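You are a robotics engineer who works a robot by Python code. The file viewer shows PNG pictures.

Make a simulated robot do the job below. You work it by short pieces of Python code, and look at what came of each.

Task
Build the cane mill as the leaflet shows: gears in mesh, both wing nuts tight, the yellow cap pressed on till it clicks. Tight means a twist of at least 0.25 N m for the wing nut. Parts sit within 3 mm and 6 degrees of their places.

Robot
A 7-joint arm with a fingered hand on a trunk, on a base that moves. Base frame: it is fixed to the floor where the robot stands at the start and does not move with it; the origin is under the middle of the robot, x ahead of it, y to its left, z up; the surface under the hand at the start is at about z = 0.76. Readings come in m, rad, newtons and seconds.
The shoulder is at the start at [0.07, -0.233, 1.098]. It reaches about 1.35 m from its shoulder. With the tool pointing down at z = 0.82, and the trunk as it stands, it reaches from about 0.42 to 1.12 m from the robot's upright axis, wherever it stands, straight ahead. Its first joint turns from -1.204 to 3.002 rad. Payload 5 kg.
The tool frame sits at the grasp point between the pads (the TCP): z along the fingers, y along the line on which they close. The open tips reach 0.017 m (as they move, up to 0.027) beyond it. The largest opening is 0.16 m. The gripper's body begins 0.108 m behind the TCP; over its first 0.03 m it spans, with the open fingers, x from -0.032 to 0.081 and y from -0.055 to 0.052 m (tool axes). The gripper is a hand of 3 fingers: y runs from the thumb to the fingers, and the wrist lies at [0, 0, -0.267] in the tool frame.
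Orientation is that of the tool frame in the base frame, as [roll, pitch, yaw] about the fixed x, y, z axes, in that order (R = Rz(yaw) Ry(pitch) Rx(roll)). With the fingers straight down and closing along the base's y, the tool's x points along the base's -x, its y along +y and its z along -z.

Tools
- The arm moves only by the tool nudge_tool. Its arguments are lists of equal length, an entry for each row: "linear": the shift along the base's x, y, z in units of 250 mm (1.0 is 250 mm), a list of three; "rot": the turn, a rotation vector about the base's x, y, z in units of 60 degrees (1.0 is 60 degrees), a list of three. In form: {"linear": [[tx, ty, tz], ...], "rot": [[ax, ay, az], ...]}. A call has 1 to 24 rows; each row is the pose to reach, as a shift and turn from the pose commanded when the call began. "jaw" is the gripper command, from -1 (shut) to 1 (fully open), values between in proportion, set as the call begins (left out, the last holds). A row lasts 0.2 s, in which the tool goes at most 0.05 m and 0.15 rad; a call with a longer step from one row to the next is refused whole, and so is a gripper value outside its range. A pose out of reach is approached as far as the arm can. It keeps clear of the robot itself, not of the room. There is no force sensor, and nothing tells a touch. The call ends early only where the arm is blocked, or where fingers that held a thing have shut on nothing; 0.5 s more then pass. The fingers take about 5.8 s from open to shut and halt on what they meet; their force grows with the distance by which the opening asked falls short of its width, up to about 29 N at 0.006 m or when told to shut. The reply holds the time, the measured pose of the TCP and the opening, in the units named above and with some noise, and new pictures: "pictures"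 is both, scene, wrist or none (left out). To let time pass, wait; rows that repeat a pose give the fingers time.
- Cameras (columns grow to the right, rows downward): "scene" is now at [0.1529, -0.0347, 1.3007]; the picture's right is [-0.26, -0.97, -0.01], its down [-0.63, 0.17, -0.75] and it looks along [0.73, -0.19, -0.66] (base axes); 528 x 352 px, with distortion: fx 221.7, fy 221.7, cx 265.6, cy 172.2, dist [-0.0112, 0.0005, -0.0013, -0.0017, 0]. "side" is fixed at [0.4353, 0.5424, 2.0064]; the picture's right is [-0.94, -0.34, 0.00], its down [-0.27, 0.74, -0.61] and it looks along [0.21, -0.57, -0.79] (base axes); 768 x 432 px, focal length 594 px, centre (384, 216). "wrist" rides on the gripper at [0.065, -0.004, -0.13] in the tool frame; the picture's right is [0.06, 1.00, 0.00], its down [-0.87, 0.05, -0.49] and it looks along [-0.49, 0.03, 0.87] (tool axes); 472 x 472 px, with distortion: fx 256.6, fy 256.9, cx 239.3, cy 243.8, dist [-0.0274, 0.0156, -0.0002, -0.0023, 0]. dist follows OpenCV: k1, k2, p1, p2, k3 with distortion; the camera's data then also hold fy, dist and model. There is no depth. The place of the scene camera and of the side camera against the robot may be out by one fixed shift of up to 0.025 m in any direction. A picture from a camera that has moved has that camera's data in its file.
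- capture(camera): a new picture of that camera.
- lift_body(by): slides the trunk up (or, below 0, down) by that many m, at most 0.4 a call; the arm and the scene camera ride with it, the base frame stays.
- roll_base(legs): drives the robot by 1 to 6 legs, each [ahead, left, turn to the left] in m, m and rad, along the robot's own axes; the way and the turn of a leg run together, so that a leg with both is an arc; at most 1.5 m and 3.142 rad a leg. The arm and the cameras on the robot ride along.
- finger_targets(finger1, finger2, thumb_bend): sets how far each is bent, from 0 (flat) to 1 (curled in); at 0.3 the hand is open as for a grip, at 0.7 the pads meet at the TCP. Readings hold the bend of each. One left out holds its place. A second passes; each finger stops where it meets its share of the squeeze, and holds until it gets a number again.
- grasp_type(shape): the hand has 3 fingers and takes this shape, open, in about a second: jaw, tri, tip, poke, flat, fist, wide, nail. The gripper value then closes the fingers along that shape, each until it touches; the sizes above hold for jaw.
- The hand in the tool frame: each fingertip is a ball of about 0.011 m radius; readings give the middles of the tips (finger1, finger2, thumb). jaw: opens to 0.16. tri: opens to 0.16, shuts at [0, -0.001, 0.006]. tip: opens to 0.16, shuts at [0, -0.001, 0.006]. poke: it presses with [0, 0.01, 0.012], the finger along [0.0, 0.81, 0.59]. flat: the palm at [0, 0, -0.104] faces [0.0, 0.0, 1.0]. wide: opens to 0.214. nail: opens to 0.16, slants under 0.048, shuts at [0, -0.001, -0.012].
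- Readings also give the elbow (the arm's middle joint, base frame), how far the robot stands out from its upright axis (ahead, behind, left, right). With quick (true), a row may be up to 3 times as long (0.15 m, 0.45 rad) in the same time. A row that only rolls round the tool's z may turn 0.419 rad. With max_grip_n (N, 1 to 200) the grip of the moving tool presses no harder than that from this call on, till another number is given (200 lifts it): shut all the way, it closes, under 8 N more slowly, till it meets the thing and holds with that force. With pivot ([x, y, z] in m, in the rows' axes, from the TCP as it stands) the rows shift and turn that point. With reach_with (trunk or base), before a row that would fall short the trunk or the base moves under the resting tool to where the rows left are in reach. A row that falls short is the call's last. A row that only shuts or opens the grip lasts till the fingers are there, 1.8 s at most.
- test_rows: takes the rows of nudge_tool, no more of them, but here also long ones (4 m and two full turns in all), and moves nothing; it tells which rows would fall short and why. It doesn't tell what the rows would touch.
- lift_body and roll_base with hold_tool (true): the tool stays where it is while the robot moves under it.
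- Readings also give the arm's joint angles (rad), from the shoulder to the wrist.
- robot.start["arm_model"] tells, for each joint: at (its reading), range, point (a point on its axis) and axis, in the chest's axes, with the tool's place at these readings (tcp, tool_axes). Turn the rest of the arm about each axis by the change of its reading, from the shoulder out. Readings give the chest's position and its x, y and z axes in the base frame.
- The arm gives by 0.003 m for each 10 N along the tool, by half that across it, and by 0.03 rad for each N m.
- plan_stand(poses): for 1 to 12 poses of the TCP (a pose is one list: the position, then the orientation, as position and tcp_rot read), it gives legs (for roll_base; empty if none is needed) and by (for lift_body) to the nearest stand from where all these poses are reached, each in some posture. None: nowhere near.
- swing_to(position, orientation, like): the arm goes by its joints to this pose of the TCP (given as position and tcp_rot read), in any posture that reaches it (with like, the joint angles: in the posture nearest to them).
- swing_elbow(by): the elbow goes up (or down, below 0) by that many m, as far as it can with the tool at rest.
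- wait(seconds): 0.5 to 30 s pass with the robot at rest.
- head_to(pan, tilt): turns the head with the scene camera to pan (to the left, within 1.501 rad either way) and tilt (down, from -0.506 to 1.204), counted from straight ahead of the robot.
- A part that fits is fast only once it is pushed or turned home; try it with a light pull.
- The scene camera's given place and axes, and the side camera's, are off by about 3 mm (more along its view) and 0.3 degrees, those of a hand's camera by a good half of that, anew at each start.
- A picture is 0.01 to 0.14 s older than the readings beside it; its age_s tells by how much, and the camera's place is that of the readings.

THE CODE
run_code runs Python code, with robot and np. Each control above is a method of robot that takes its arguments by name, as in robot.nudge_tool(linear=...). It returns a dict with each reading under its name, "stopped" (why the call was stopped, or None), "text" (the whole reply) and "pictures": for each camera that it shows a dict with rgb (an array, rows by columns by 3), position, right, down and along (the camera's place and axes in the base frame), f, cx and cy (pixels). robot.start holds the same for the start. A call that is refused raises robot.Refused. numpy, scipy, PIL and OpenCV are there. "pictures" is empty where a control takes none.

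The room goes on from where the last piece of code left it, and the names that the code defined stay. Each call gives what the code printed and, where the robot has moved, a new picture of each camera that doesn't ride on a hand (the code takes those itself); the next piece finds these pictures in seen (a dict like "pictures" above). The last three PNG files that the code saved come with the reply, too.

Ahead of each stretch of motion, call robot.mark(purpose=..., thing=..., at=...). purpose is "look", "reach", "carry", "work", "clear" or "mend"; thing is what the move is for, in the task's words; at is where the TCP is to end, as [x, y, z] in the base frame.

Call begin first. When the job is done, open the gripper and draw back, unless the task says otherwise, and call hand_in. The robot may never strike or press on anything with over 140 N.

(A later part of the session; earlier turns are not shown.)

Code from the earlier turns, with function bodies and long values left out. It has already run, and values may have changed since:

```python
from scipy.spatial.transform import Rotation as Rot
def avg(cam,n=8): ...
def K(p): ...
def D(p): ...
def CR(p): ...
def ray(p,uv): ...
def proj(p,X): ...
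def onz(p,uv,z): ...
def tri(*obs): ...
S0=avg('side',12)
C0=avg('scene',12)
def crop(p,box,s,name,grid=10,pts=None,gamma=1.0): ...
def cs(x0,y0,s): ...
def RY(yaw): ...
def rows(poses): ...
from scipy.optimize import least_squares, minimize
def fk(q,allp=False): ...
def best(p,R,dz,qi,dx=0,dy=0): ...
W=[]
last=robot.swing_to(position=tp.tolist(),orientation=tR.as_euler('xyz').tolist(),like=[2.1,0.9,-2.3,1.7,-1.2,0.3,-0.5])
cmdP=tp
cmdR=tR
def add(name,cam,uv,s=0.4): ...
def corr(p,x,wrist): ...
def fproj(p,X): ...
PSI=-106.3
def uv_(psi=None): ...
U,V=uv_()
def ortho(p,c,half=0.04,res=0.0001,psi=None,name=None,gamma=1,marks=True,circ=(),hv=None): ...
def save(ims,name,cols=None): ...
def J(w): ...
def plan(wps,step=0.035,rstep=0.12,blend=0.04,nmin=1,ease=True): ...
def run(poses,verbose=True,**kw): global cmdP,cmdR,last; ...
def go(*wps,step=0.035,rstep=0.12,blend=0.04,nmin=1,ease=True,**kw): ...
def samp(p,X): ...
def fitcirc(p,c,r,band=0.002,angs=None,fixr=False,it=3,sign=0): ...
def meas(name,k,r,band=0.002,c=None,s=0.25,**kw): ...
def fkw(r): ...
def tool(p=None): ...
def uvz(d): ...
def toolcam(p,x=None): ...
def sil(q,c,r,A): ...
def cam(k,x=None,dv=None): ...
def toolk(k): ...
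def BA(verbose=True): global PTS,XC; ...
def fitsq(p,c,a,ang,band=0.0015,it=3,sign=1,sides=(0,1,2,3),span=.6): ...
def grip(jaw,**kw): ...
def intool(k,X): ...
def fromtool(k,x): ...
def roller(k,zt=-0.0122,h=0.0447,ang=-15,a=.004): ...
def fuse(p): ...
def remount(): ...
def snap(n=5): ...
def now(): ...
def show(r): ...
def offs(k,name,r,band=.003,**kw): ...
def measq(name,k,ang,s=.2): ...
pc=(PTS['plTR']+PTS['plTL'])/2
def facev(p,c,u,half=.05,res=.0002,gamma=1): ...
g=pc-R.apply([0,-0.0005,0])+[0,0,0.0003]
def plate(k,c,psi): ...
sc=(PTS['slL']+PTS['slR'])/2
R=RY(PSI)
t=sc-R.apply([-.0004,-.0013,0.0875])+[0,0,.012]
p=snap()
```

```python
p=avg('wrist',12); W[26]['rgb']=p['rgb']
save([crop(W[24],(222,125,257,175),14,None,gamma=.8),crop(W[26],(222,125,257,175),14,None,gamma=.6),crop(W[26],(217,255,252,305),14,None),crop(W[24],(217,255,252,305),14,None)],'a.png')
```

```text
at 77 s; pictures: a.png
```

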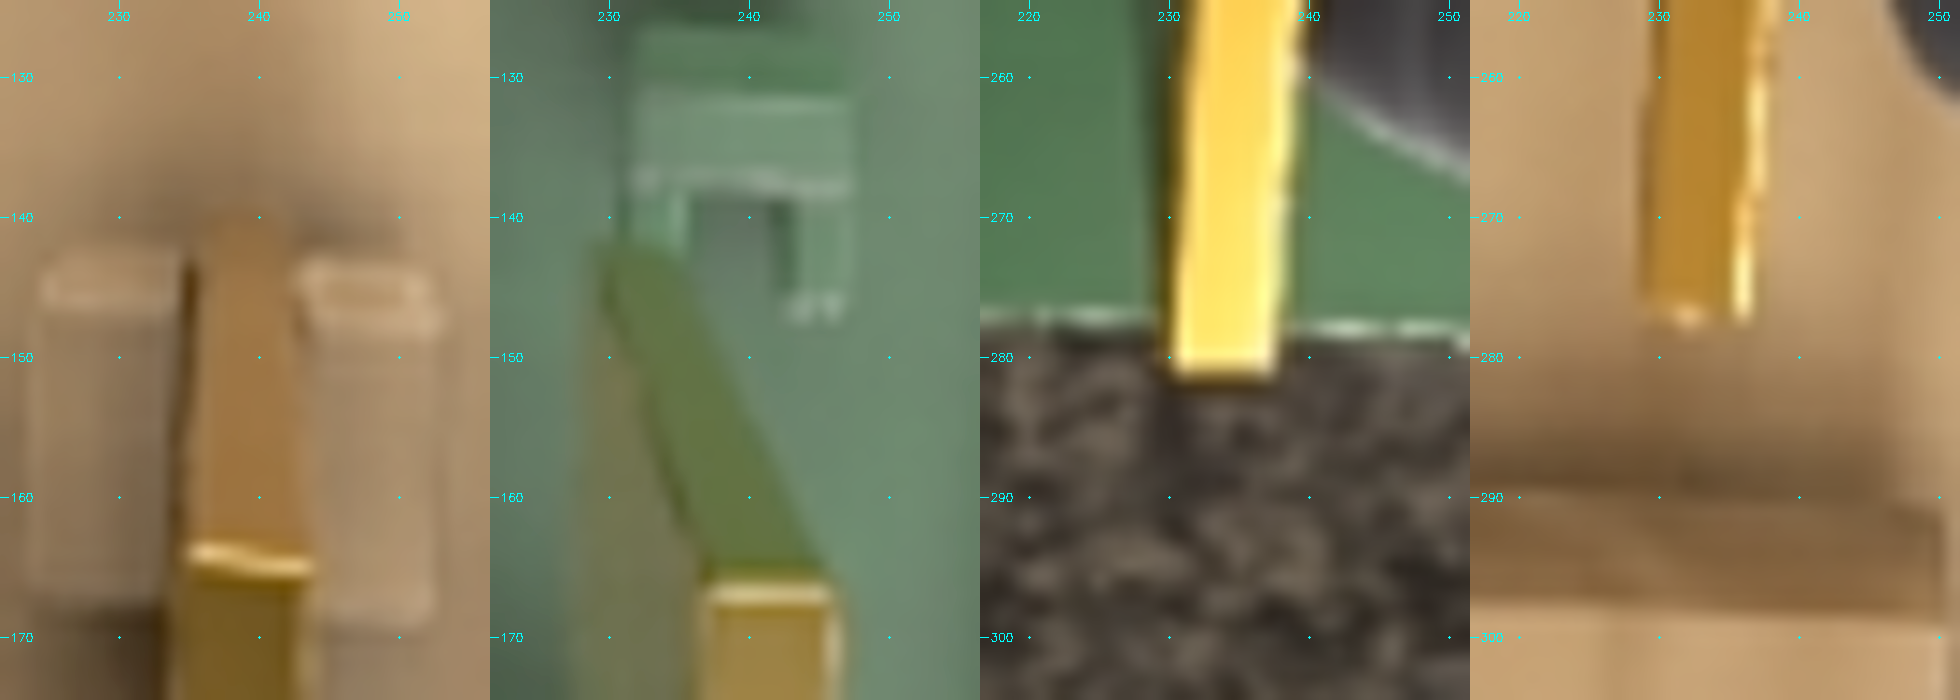

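```python
a=cs(222,125,14);b=cs(217,255,14)
PM=np.array([[.035,0,.088],[.035,0,0],[-.035,0,0]])
def pnp(k,M,uv,x0,sig,s=.25):
    q=toolcam(W[k]); uv=np.array(uv)
    f=lambda x:np.r_[((fproj(q,Rot.from_rotvec(x[3:]).apply(M)+x[:3])-uv)/s).ravel(),(x-x0)/sig]
    r=least_squares(f,x0,x_scale=.001); sd=np.sqrt(np.diag(np.linalg.inv(r.jac.T@r.jac)))
    print('pose mm',r.x[:3]*1e3,'deg',np.degrees(r.x[3:]),'sd',sd[:3]*1e3,np.degrees(sd[3:]),'res',(r.fun[:-6]*s).round(2)); return r.x
sg=np.array([.005,.005,.002,.2,.02,.05])
x24=pnp(24,PM,[a(240,208),a(250,555),b(226,325)],np.zeros(6),sg)
x26=pnp(26,PM,[a(146,241),a(279,588),b(242,378)],np.zeros(6),sg)
def pw(k,x,m): return fromtool(k,Rot.from_rotvec(x[3:]).apply(m)+x[:3])
o=onz(cam(26),a(251,193),PTS['slR'][2])-PTS['slR']; print('slot seen-model',uvz(o)*1e3)
print(uvz(pw(26,x26,[.035,0,.088])-sc)*1e3,uvz(pw(26,x26,[-.035,0,.088])-sc)*1e3)
```

```text
pose mm [ 1.4067 -1.0241 -0.6354] deg [ 0.1691  0.1467 -0.2569] sd [0.1597 0.1002 0.3795] [0.1525 0.1391 0.1636] res [-0.    0.01  0.    0.    0.   -0.01]
pose mm [ 0.7556 -0.0973 -3.0639] deg [ 4.2476 -0.6104 -0.0315] sd [0.1599 0.0991 0.3698] [0.1517 0.1388 0.1627] res [ 0.    0.01 -0.    0.04  0.   -0.07]
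slot seen-model [-0.6525  0.3641  0.    ]
[33.8702  6.5952 14.4438] [-36.1246   6.684   15.2967]
at 77 s; pictures: none, as the robot has not moved
```

```python
t=cmdP-0.0002*U-0.0055*V+[0,0,-.0115]
go((t,None),step=0.008)
p=snap(10)
print(uvz(pw(-1,x26,[.035,0,.088])-sc)*1e3,uvz(pw(-1,x26,[-.035,0,.088])-sc)*1e3)
crop(W[-1],(222,125,257,175),14,'a.png',gamma=.6,pts=fproj(cam(-1),[PTS['slR'],pw(-1,x26,[.035,0,.088]),pw(-1,x26,[.035,0,0])]));
```

```text
t 78.0 tool [0.7478 0.0442 0.9424] err uvz mm [0.  1.6 1.3] yaw -106.44 rot err uvz [-0.04  0.1  -0.14] w 0.0007 stop None
   q [1.796, 0.241, -1.986, 1.702, -1.187, 0.166, 0.164] tips [[0.0151, 0.0102, 0.0058], [-0.0155, 0.0096, 0.0062], [-0.0001, -0.0122, 0.0037]]
W 27
[34.9278  1.3429  4.143 ] [-35.0668   1.4434   5.0028]
at 78 s; pictures: scene, side, a.png
```

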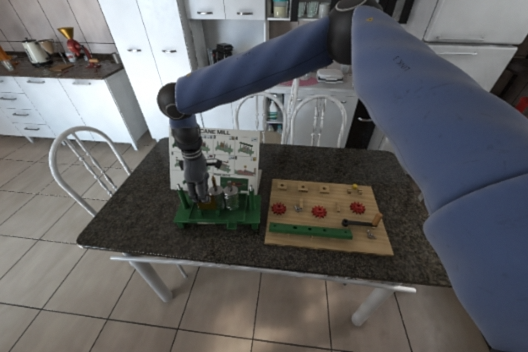

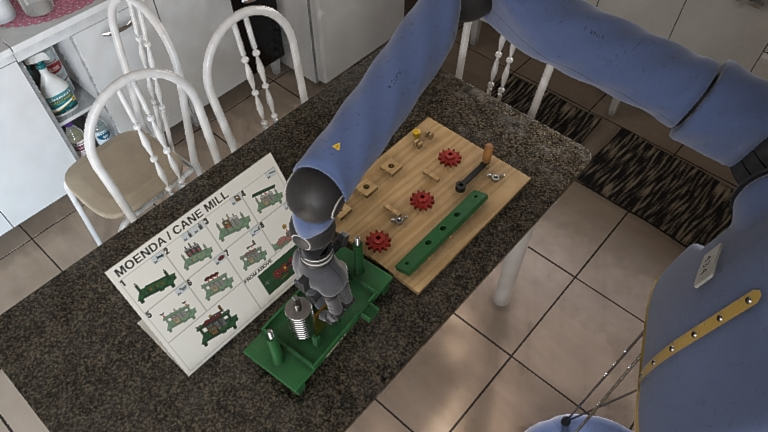

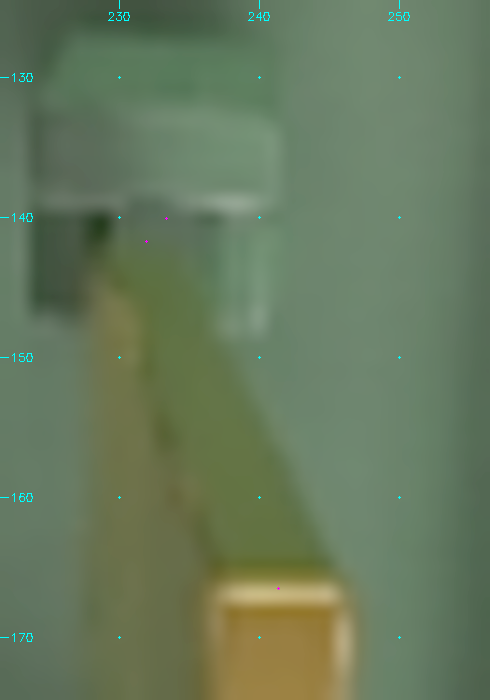

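```python
t=cmdP+0.0003*U-0.0002*V+[0,0,-.008]
go((t,None),step=0.004)
p=snap(10)
print(uvz(pw(-1,x26,[.035,0,.088])-sc)*1e3,uvz(pw(-1,x26,[-.035,0,.088])-sc)*1e3)
pts=fproj(cam(-1),[PTS['slR']]+[pw(-1,x26,m) for m in PM])
save([crop(p,(222,125,257,175),14,None,gamma=.6,pts=pts),crop(p,(217,255,252,305),14,None,pts=pts),crop(p,(120,110,320,310),3.5,None)],'a.png')
```

```text
t 79.1 tool [0.7468 0.0447 0.9327] err uvz mm [-0.5  0.7 -0.5] yaw -106.45 rot err uvz [-0.07  0.15 -0.15] w 0.0008 stop None
   q [1.784, 0.239, -1.99, 1.7, -1.182, 0.155, 0.162] tips [[0.0151, 0.0102, 0.0058], [-0.0155, 0.0096, 0.0062], [-0.0001, -0.0122, 0.0037]]
W 28
[34.6294  0.1672 -5.628 ] [-35.3643   0.2869  -4.6954]
at 79 s; pictures: scene, side
```

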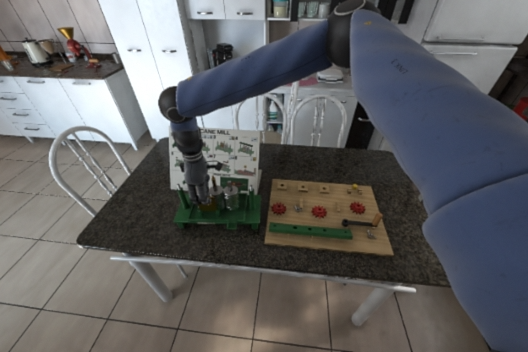

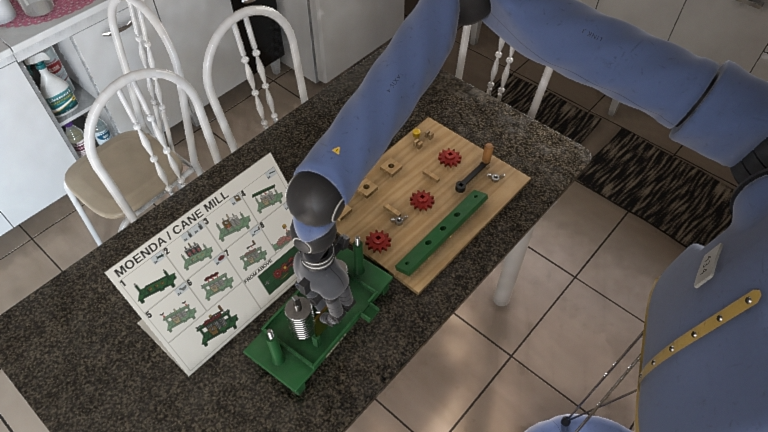

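View /workdir/runs/start0/a.png

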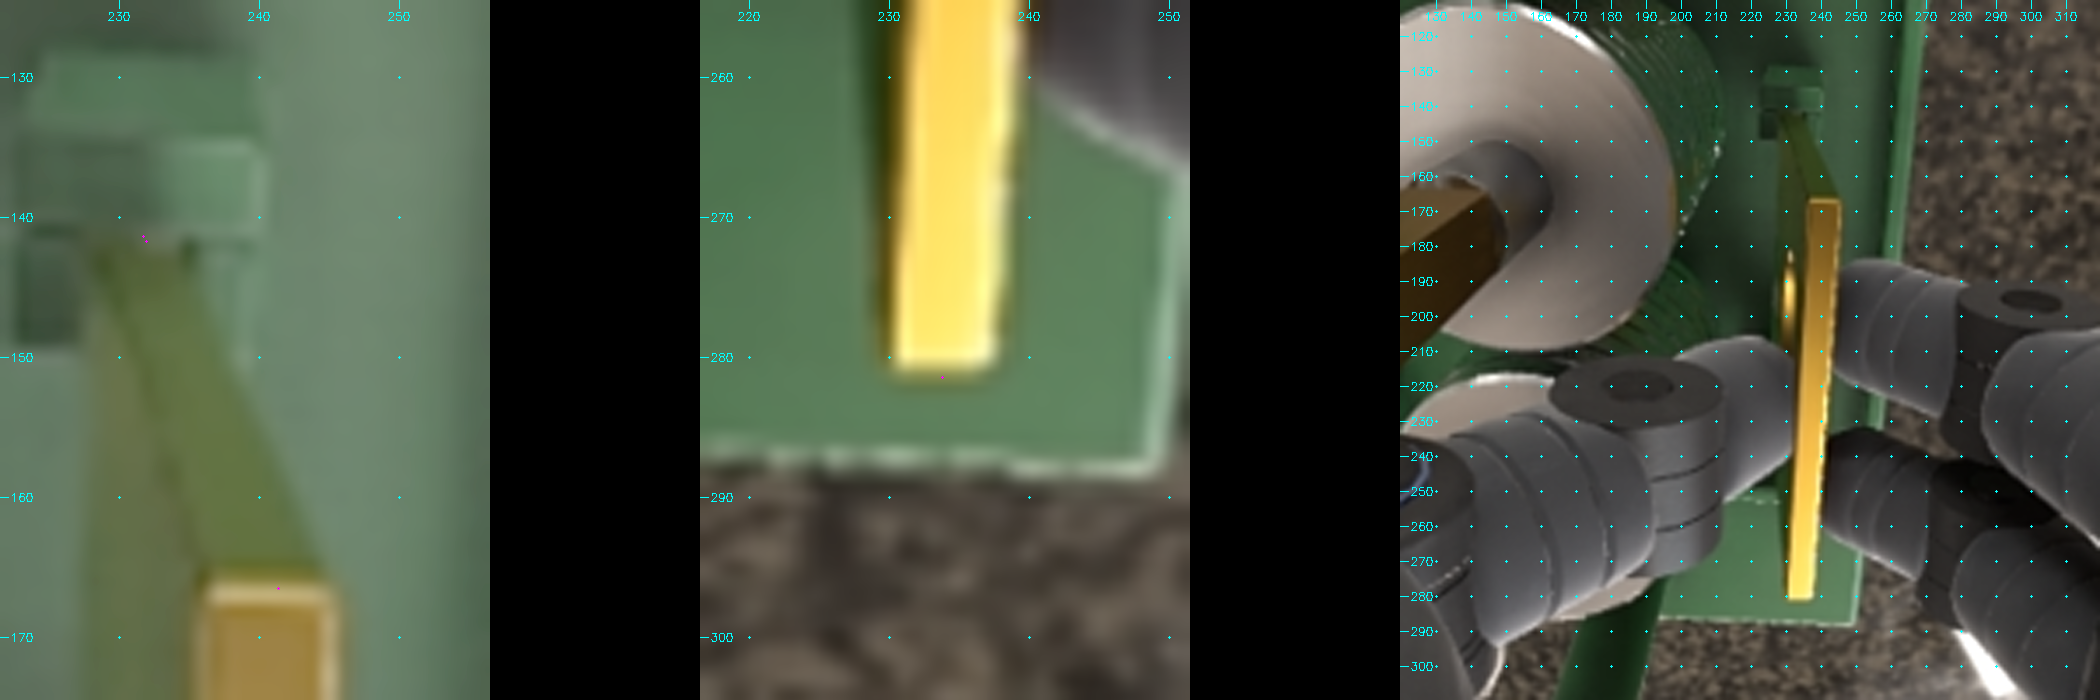

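```python
t=cmdP+0.0012*V; t[2]=0.9155
go((t,None),step=0.007)
p=snap(8)
print(uvz(pw(-1,x26,[.035,0,.088])-sc)*1e3,uvz(pw(-1,x26,[-.035,0,.088])-sc)*1e3)
pts=fproj(cam(-1),[PTS['slR']]+[pw(-1,x26,m) for m in PM])
save([crop(p,(215,125,265,175),14,None,gamma=.6,pts=pts),crop(p,(90,110,320,340),3,None)],'a.png')
```

```text
t 80.6 tool [0.7484 0.0439 0.9187] err uvz mm [-0.1  1.3  3.2] yaw -106.43 rot err uvz [ 0.03  0.14 -0.13] w 0.0006 stop None
   q [1.773, 0.234, -2.007, 1.689, -1.162, 0.145, 0.159] tips [[0.0151, 0.0102, 0.0058], [-0.0155, 0.0096, 0.0062], [-0.0001, -0.0122, 0.0037]]
W 29
[ 35.023    2.1011 -19.6285] [-34.9709   2.1926 -18.7114]
at 81 s; pictures: scene, side, a.png
```

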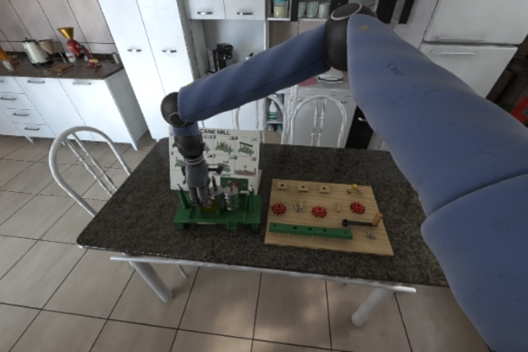

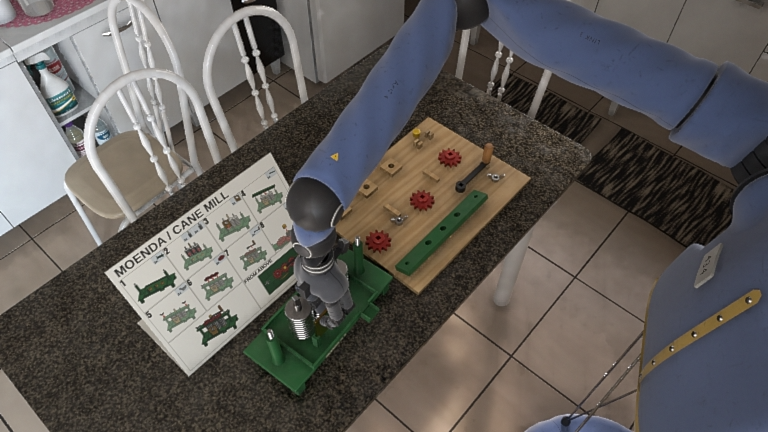

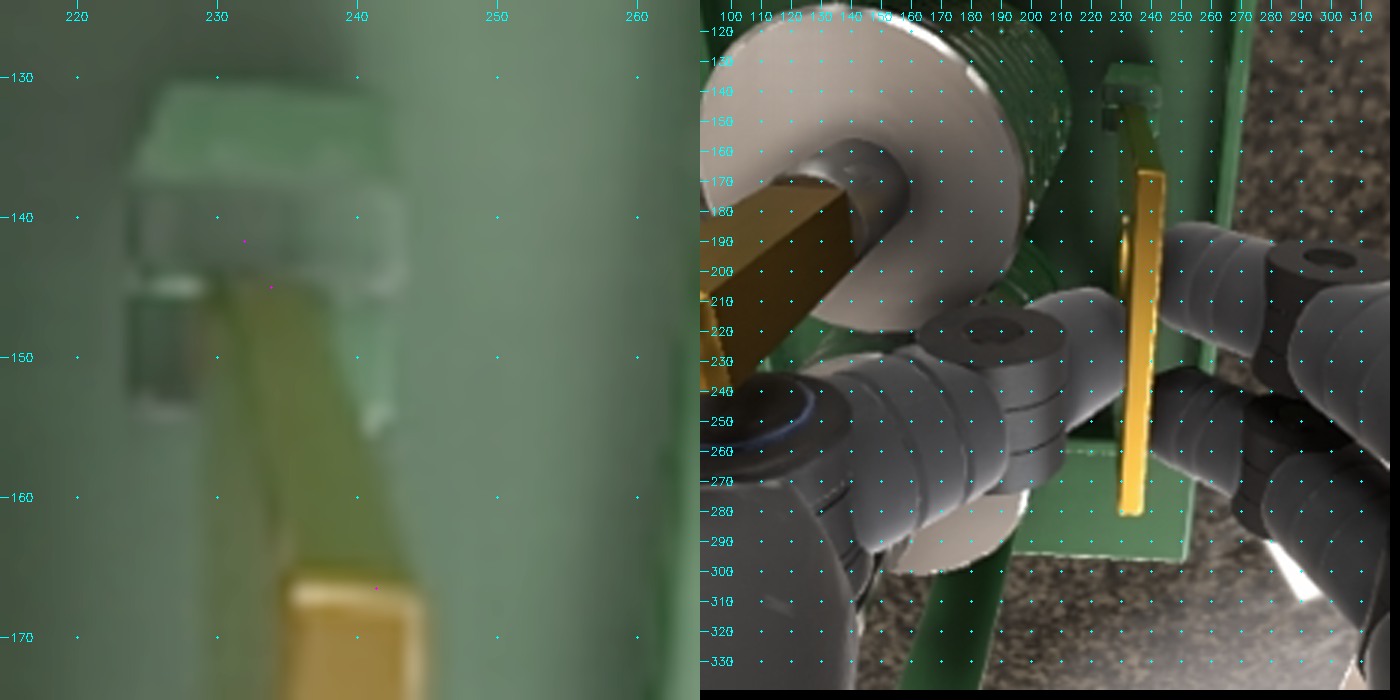

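```python
print(last['bend'])
robot.mark(purpose='clear',thing='guide plate',at=(cmdP+[0,0,.04]-.04*V).tolist())
last=robot.finger_targets(finger1=0.65,finger2=0.65); print(last['position'],last['fingertips'],last['bend'])
p=snap(8)
pts=fproj(cam(-1),[sc+s*.035*U+[0,0,.048] for s in (-1,1)])
crop(p,(130,110,320,300),6,'a.png',pts=pts);
```

```text
[0.7, 0.7, 0.69]
[0.7469, 0.045, 0.9175] [[0.0147, 0.0198, 0.0059], [-0.015, 0.0202, 0.0057], [-0.0005, -0.0146, 0.0046]] [0.65, 0.65, 0.69]
W 30
at 82 s; pictures: scene, side, a.png
```

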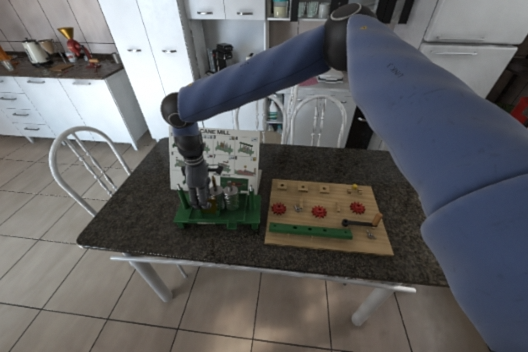

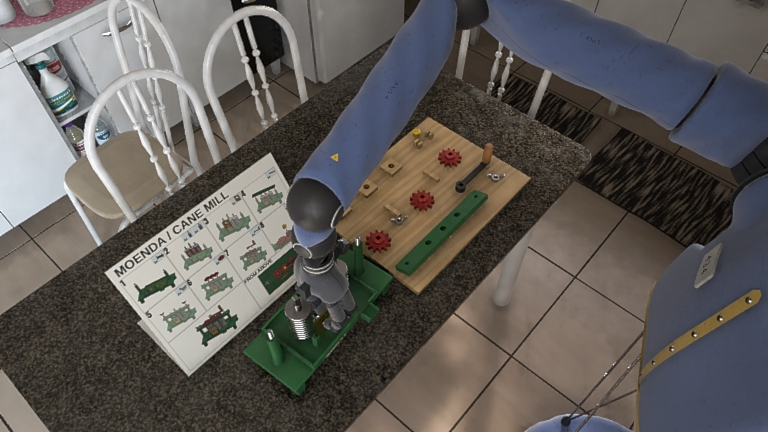

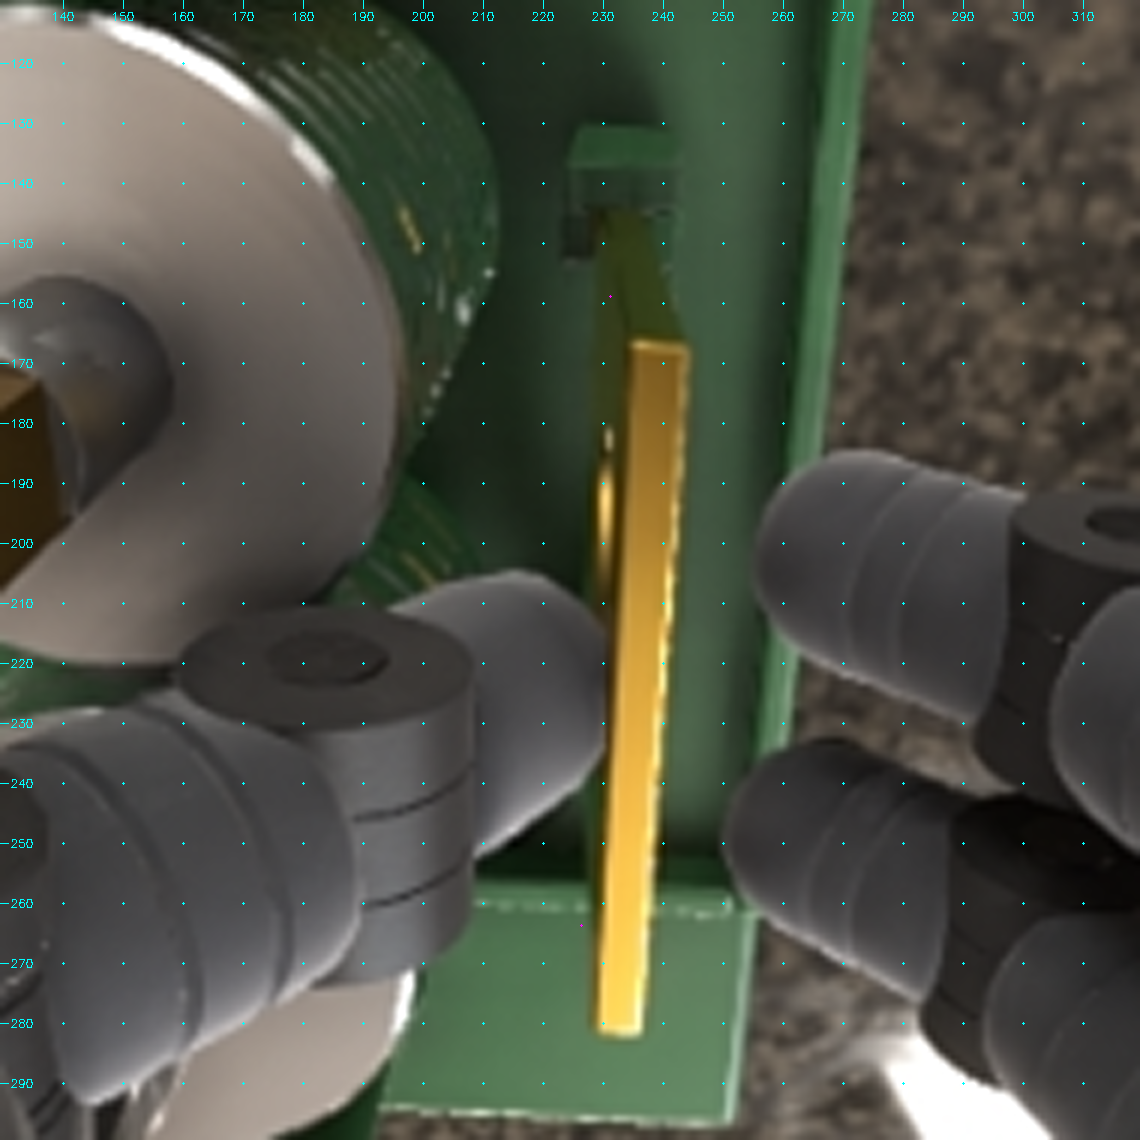

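```python
go((cmdP+0.004*V+[0,0,.004],None),(cmdP+0.006*V+[0,0,.03],None),step=0.008,blend=.002)
p=snap(8)
pts=fproj(cam(-1),[sc+s*.035*U+[0,0,.048] for s in (-1,1)])
crop(p,(130,110,320,300),6,'a.png',pts=pts);
```

```text
t 83.0 tool [0.7531 0.0427 0.9463] err uvz mm [-0.3  0.2  0.8] yaw -106.46 rot err uvz [-0.01  0.11 -0.16] w 0.0212 stop None
   q [1.801, 0.241, -1.986, 1.689, -1.187, 0.176, 0.152] tips [[0.0147, 0.0198, 0.0059], [-0.0155, 0.0214, 0.0061], [0.0002, -0.0125, 0.0044]]
W 31
at 83 s; pictures: scene, side, a.png
```

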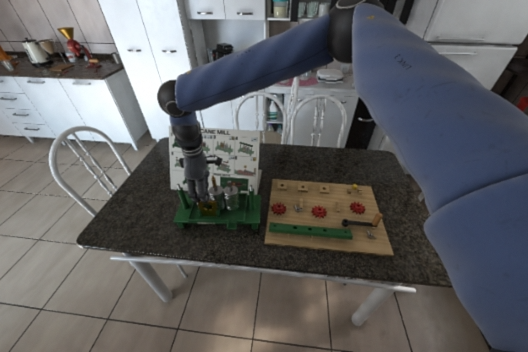

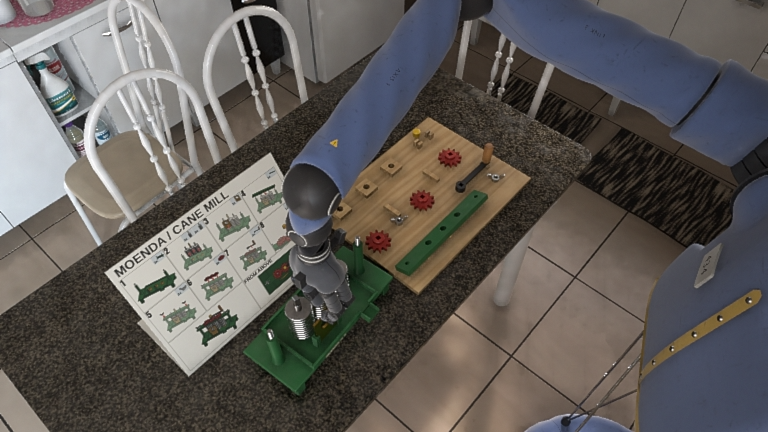

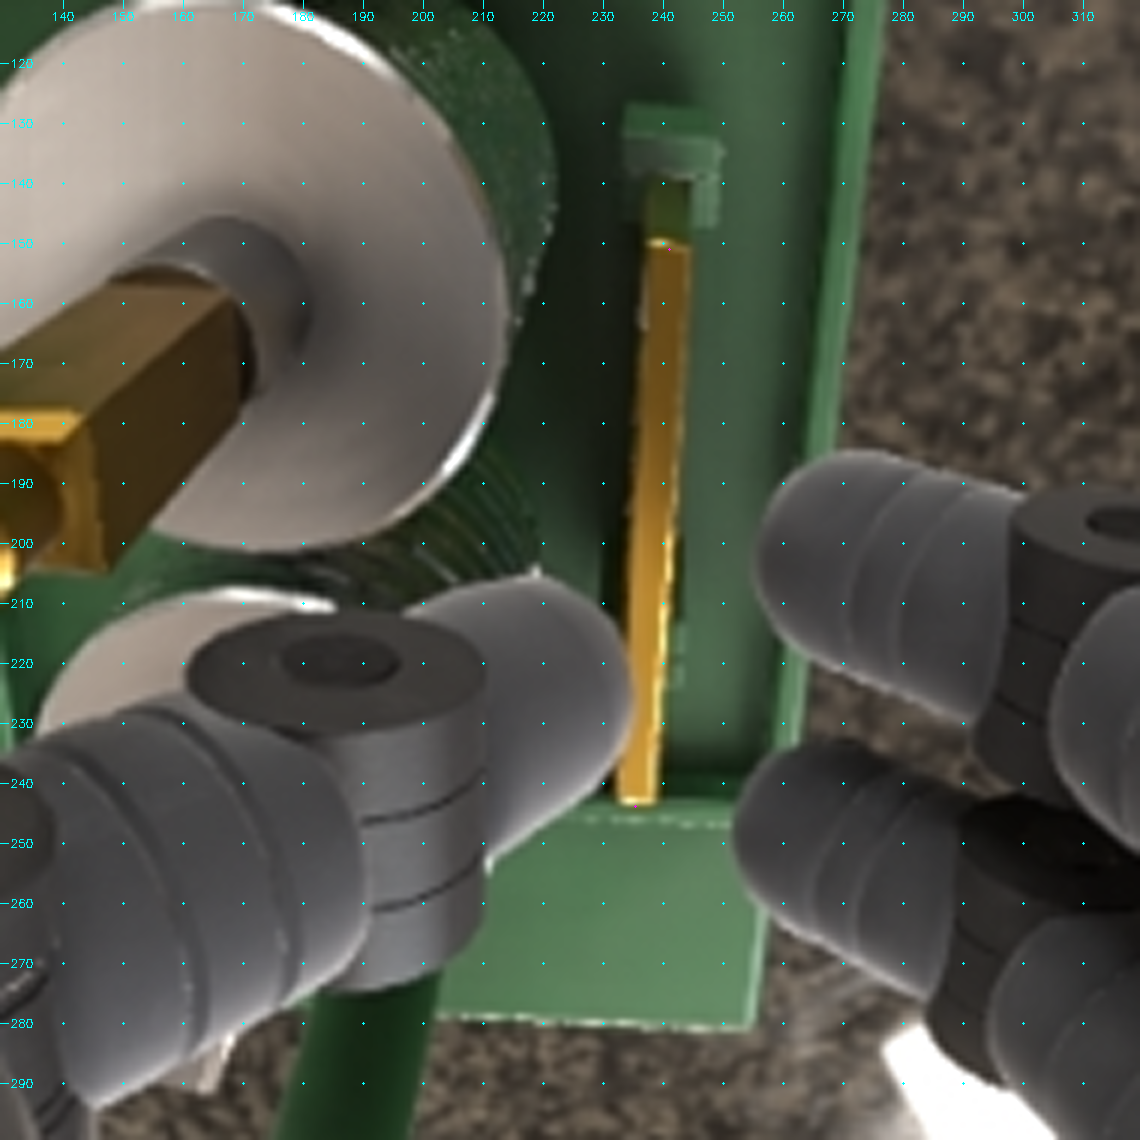

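```python
d=PTS['h5']-PTS['h1']; ybar=np.degrees(np.arctan2(d[1],d[0])); bc=(PTS['h5']+PTS['h1'])/2; print(ybar,np.linalg.norm(d),bc)
R=RY(ybar)
robot.mark(purpose='reach',thing='top bar',at=bc.tolist())
go((cmdP-0.08*V+[0,0,.01],None),(bc+[0,0,.12],R),(bc+[0,0,.05],R),jaw=J(0.064),max_grip_n=200)
p=snap()
save([crop(p,(100,0,400,420),2.5,None),ortho(cam(22),PTS['h1'],.035,.0001,psi=ybar)],'a.png')
```

```text
-111.5777222906523 0.27580936810314377 [ 0.6021 -0.3268  0.7933]
t 87.1 tool [ 0.602  -0.3285  0.8451] err uvz mm [1.7 0.4 1.8] yaw -111.56 rot err uvz [-0.17 -0.22  0.02] w 0.063 stop None
   q [1.737, 0.939, -2.136, 2.108, -1.154, -0.133, -0.08] tips [[0.0148, 0.0417, 0.0053], [-0.0146, 0.0421, 0.0077], [0.0001, -0.0439, 0.0051]]
W 32
at 87 s; pictures: scene, side, a.png
```

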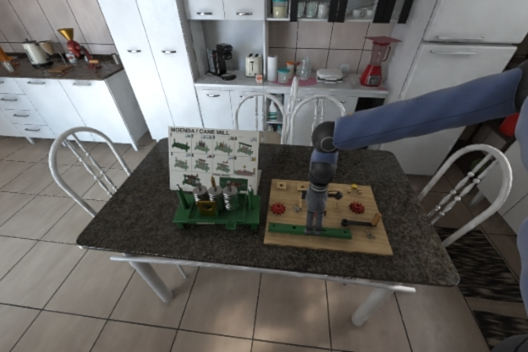

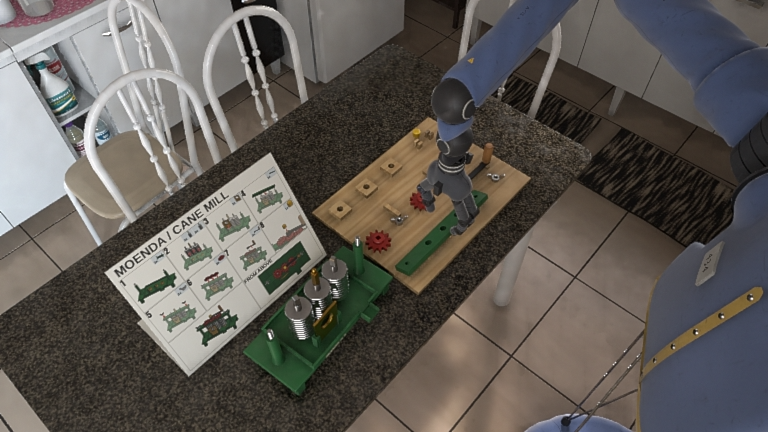

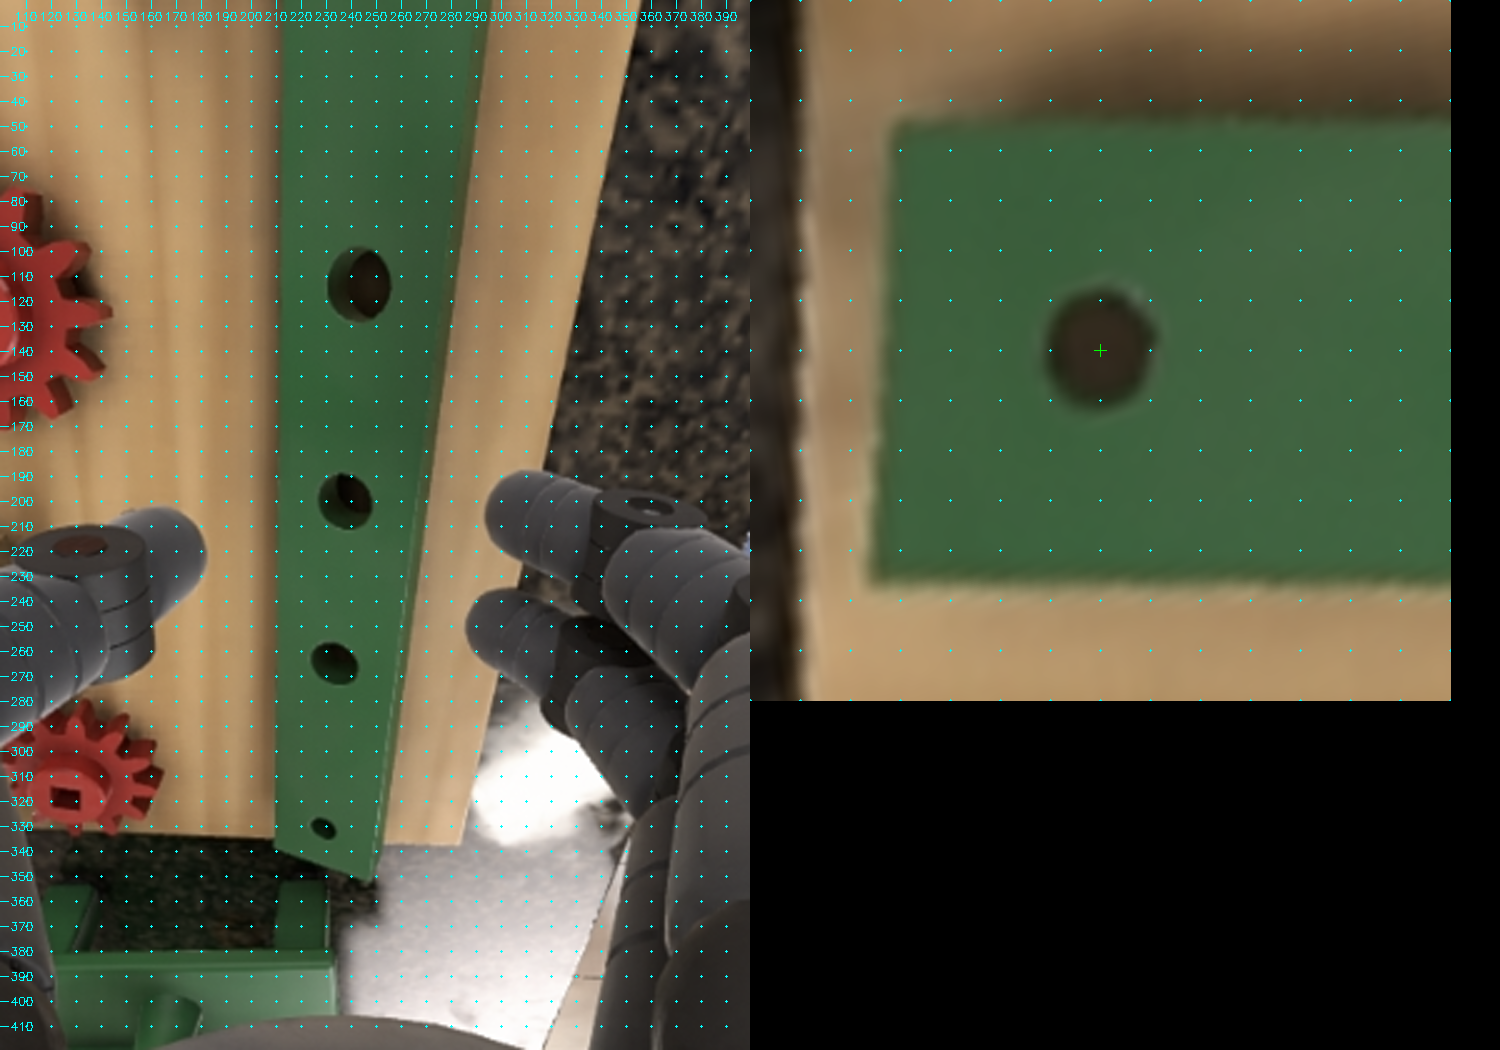

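```python
ims=[]
for k,n in [(32,'h1'),(22,'h1'),(2,'h1'),(1,'h1'),('S','h1'),('C','h1'),(0,'h5'),(1,'h5'),(23,'h5'),('S','h5'),('C','h5'),(24,'h5')]:
    c=fproj(cam(k),PTS[n])[0].astype(int); box=(c[0]-32,c[1]-32,c[0]+32,c[1]+32); print(k,box)
    if c[0]<495: ims.append(crop(cam(k),box,7,None,gamma=.7))
save(ims,'b.png',4)
```

```text
32 (np.int64(197), np.int64(299), np.int64(261), np.int64(363))
22 (np.int64(296), np.int64(109), np.int64(360), np.int64(173))
2 (np.int64(396), np.int64(164), np.int64(460), np.int64(228))
1 (np.int64(280), np.int64(246), np.int64(344), np.int64(310))
S (np.int64(374), np.int64(230), np.int64(438), np.int64(294))
C (np.int64(243), np.int64(147), np.int64(307), np.int64(211))
0 (np.int64(421), np.int64(128), np.int64(485), np.int64(192))
1 (np.int64(324), np.int64(110), np.int64(388), np.int64(174))
23 (np.int64(420), np.int64(232), np.int64(484), np.int64(296))
S (np.int64(443), np.int64(164), np.int64(507), np.int64(228))
C (np.int64(330), np.int64(153), np.int64(394), np.int64(217))
24 (np.int64(442), np.int64(252), np.int64(506), np.int64(316))
at 87 s; pictures: b.png
```

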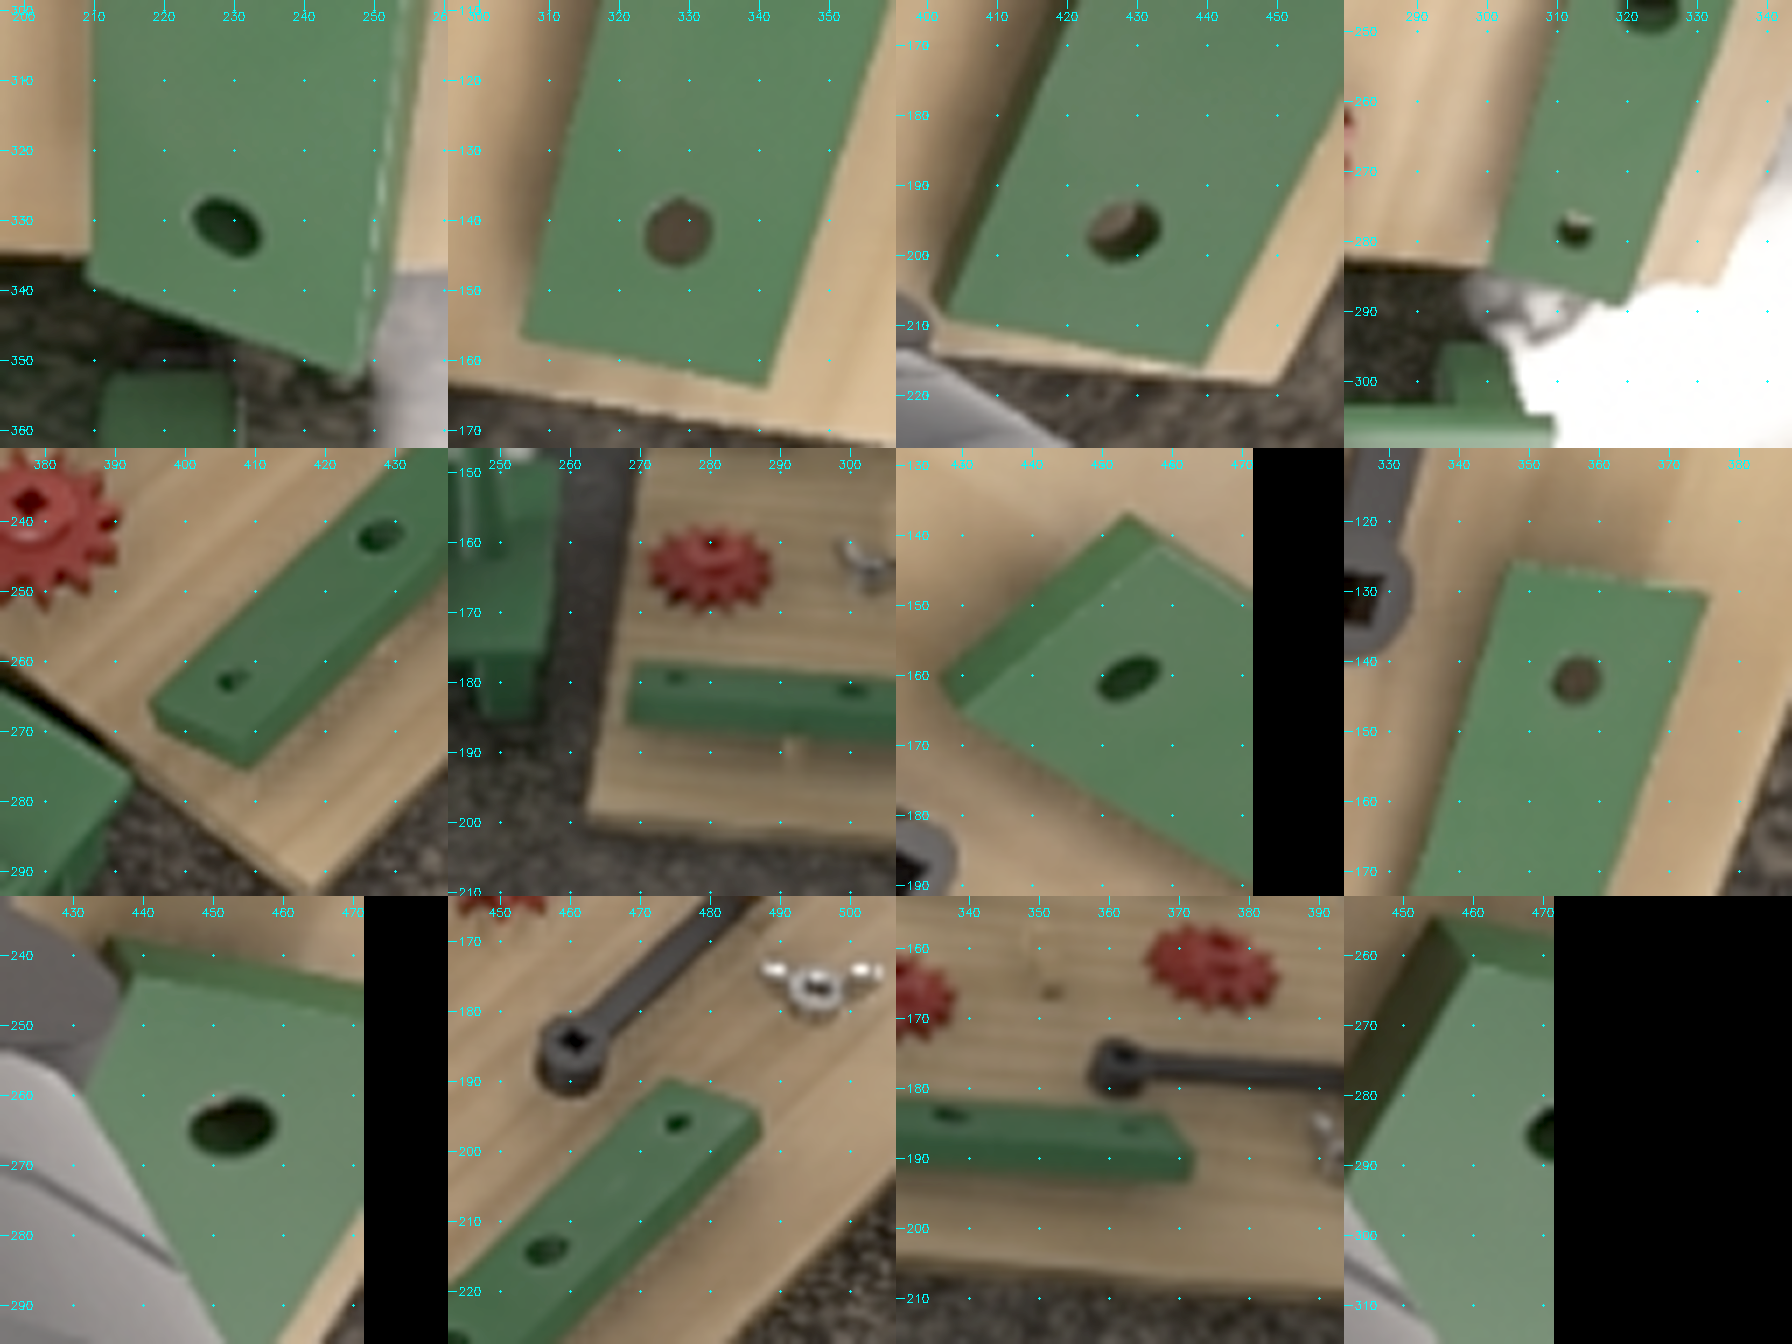

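```python
f32=cs(197,299,7);f22=cs(296,109,7);f2=cs(396,164,7);f1=cs(280,246,7);f0=cs(421,128,7);f1b=cs(324,110,7);f23=cs(420,232,7);f24=cs(442,252,7);fS=cs(374,230,7)
Q={'LB':[(32,f32(85,282)),(22,f22(519-448,336)),(2,f2(945-896,318)),(1,f1(1488-1344,270))],
'LF':[(32,f32(356,379)),(22,f22(768-448,388)),(2,f2(1201-896,369)),(1,f1(1622-1344,309))],
'RB':[(0,f0(961-896,712-448)),(1,f1b(1510-1344,561-448)),(23,f23(133,977-896)),(24,f24(1468-1344,961-896))],
'RF':[(0,f0(1164-896,546-448)),(1,f1b(1709-1344,596-448))],
'RBb':[(0,f0(939-896,679-448)),(23,f23(110,935-896)),(24,f24(1436-1344,917-896))],
'LFb':[(32,f32(376,351)),('S',fS(247,771-448))]}
C={}
for k,v in Q.items():
    C[k],e=tri(*[(cam(c),uv) for c,uv in v]); print(k,C[k],np.linalg.norm(e,axis=1)*1e3)
for s in 'LR':
    d=C[s+'F']-C[s+'B']; print(np.linalg.norm(d),np.degrees(np.arcsin(d[2]/np.linalg.norm(d))))
print(np.linalg.norm(C['RB']-C['RBb']),C['RB']-C['RBb'],C['LF']-C['LFb'],np.linalg.norm(C['RB']-C['LB']))
```

```text
LB [ 0.6801 -0.1865  0.7869] [0.7692 0.2011 0.1241 0.8431]
LF [ 0.6423 -0.1714  0.8013] [0.1968 0.45   0.1103 0.616 ]
RB [ 0.5626 -0.4828  0.7854] [0.4154 0.5603 0.262  0.3131]
RF [ 0.5248 -0.4679  0.8019] [0.4684 0.4684]
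RBb [ 0.5578 -0.4808  0.7723] [0.0531 0.5691 0.5522]
LFb [ 0.6385 -0.1664  0.7932] [1.7995 1.7995]
0.04317162500602949 19.573049539791146
0.043781832055461045 22.031764684039075
0.014086318462410352 [ 0.0048 -0.002   0.0131] [ 0.0038 -0.0049  0.0081] 0.3188418189519404
at 87 s; pictures: none, as the robot has not moved
```

```python
ub,vb=uv_(ybar)
for uv in [(292,192),(320.3,194.5),(292,187.5),(320.3,190)]:
    for z in (.7695,.785):
        d=onz(cam('C'),uv,z)-bc; print(uv,z,round(d@ub,4),round(d@vb,4))
crop(C0,(260,165,380,210),14,'a.png',gamma=.7)
save([crop(W[32],(200,80,310,290),5,None,gamma=.45),crop(S0,(405,200,485,280),12,None,gamma=.7)],'b.png')
```

```text
(292, 192) 0.7695 -0.082 -0.0283
(292, 192) 0.785 -0.0827 -0.0431
(320.3, 194.5) 0.7695 0.0072 -0.0299
(320.3, 194.5) 0.785 0.0038 -0.0446
(292, 187.5) 0.7695 -0.0825 -0.0081
(292, 187.5) 0.785 -0.0832 -0.0235
(320.3, 190) 0.7695 0.0085 -0.0099
(320.3, 190) 0.785 0.0051 -0.0253
at 87 s; pictures: a.png, b.png
```

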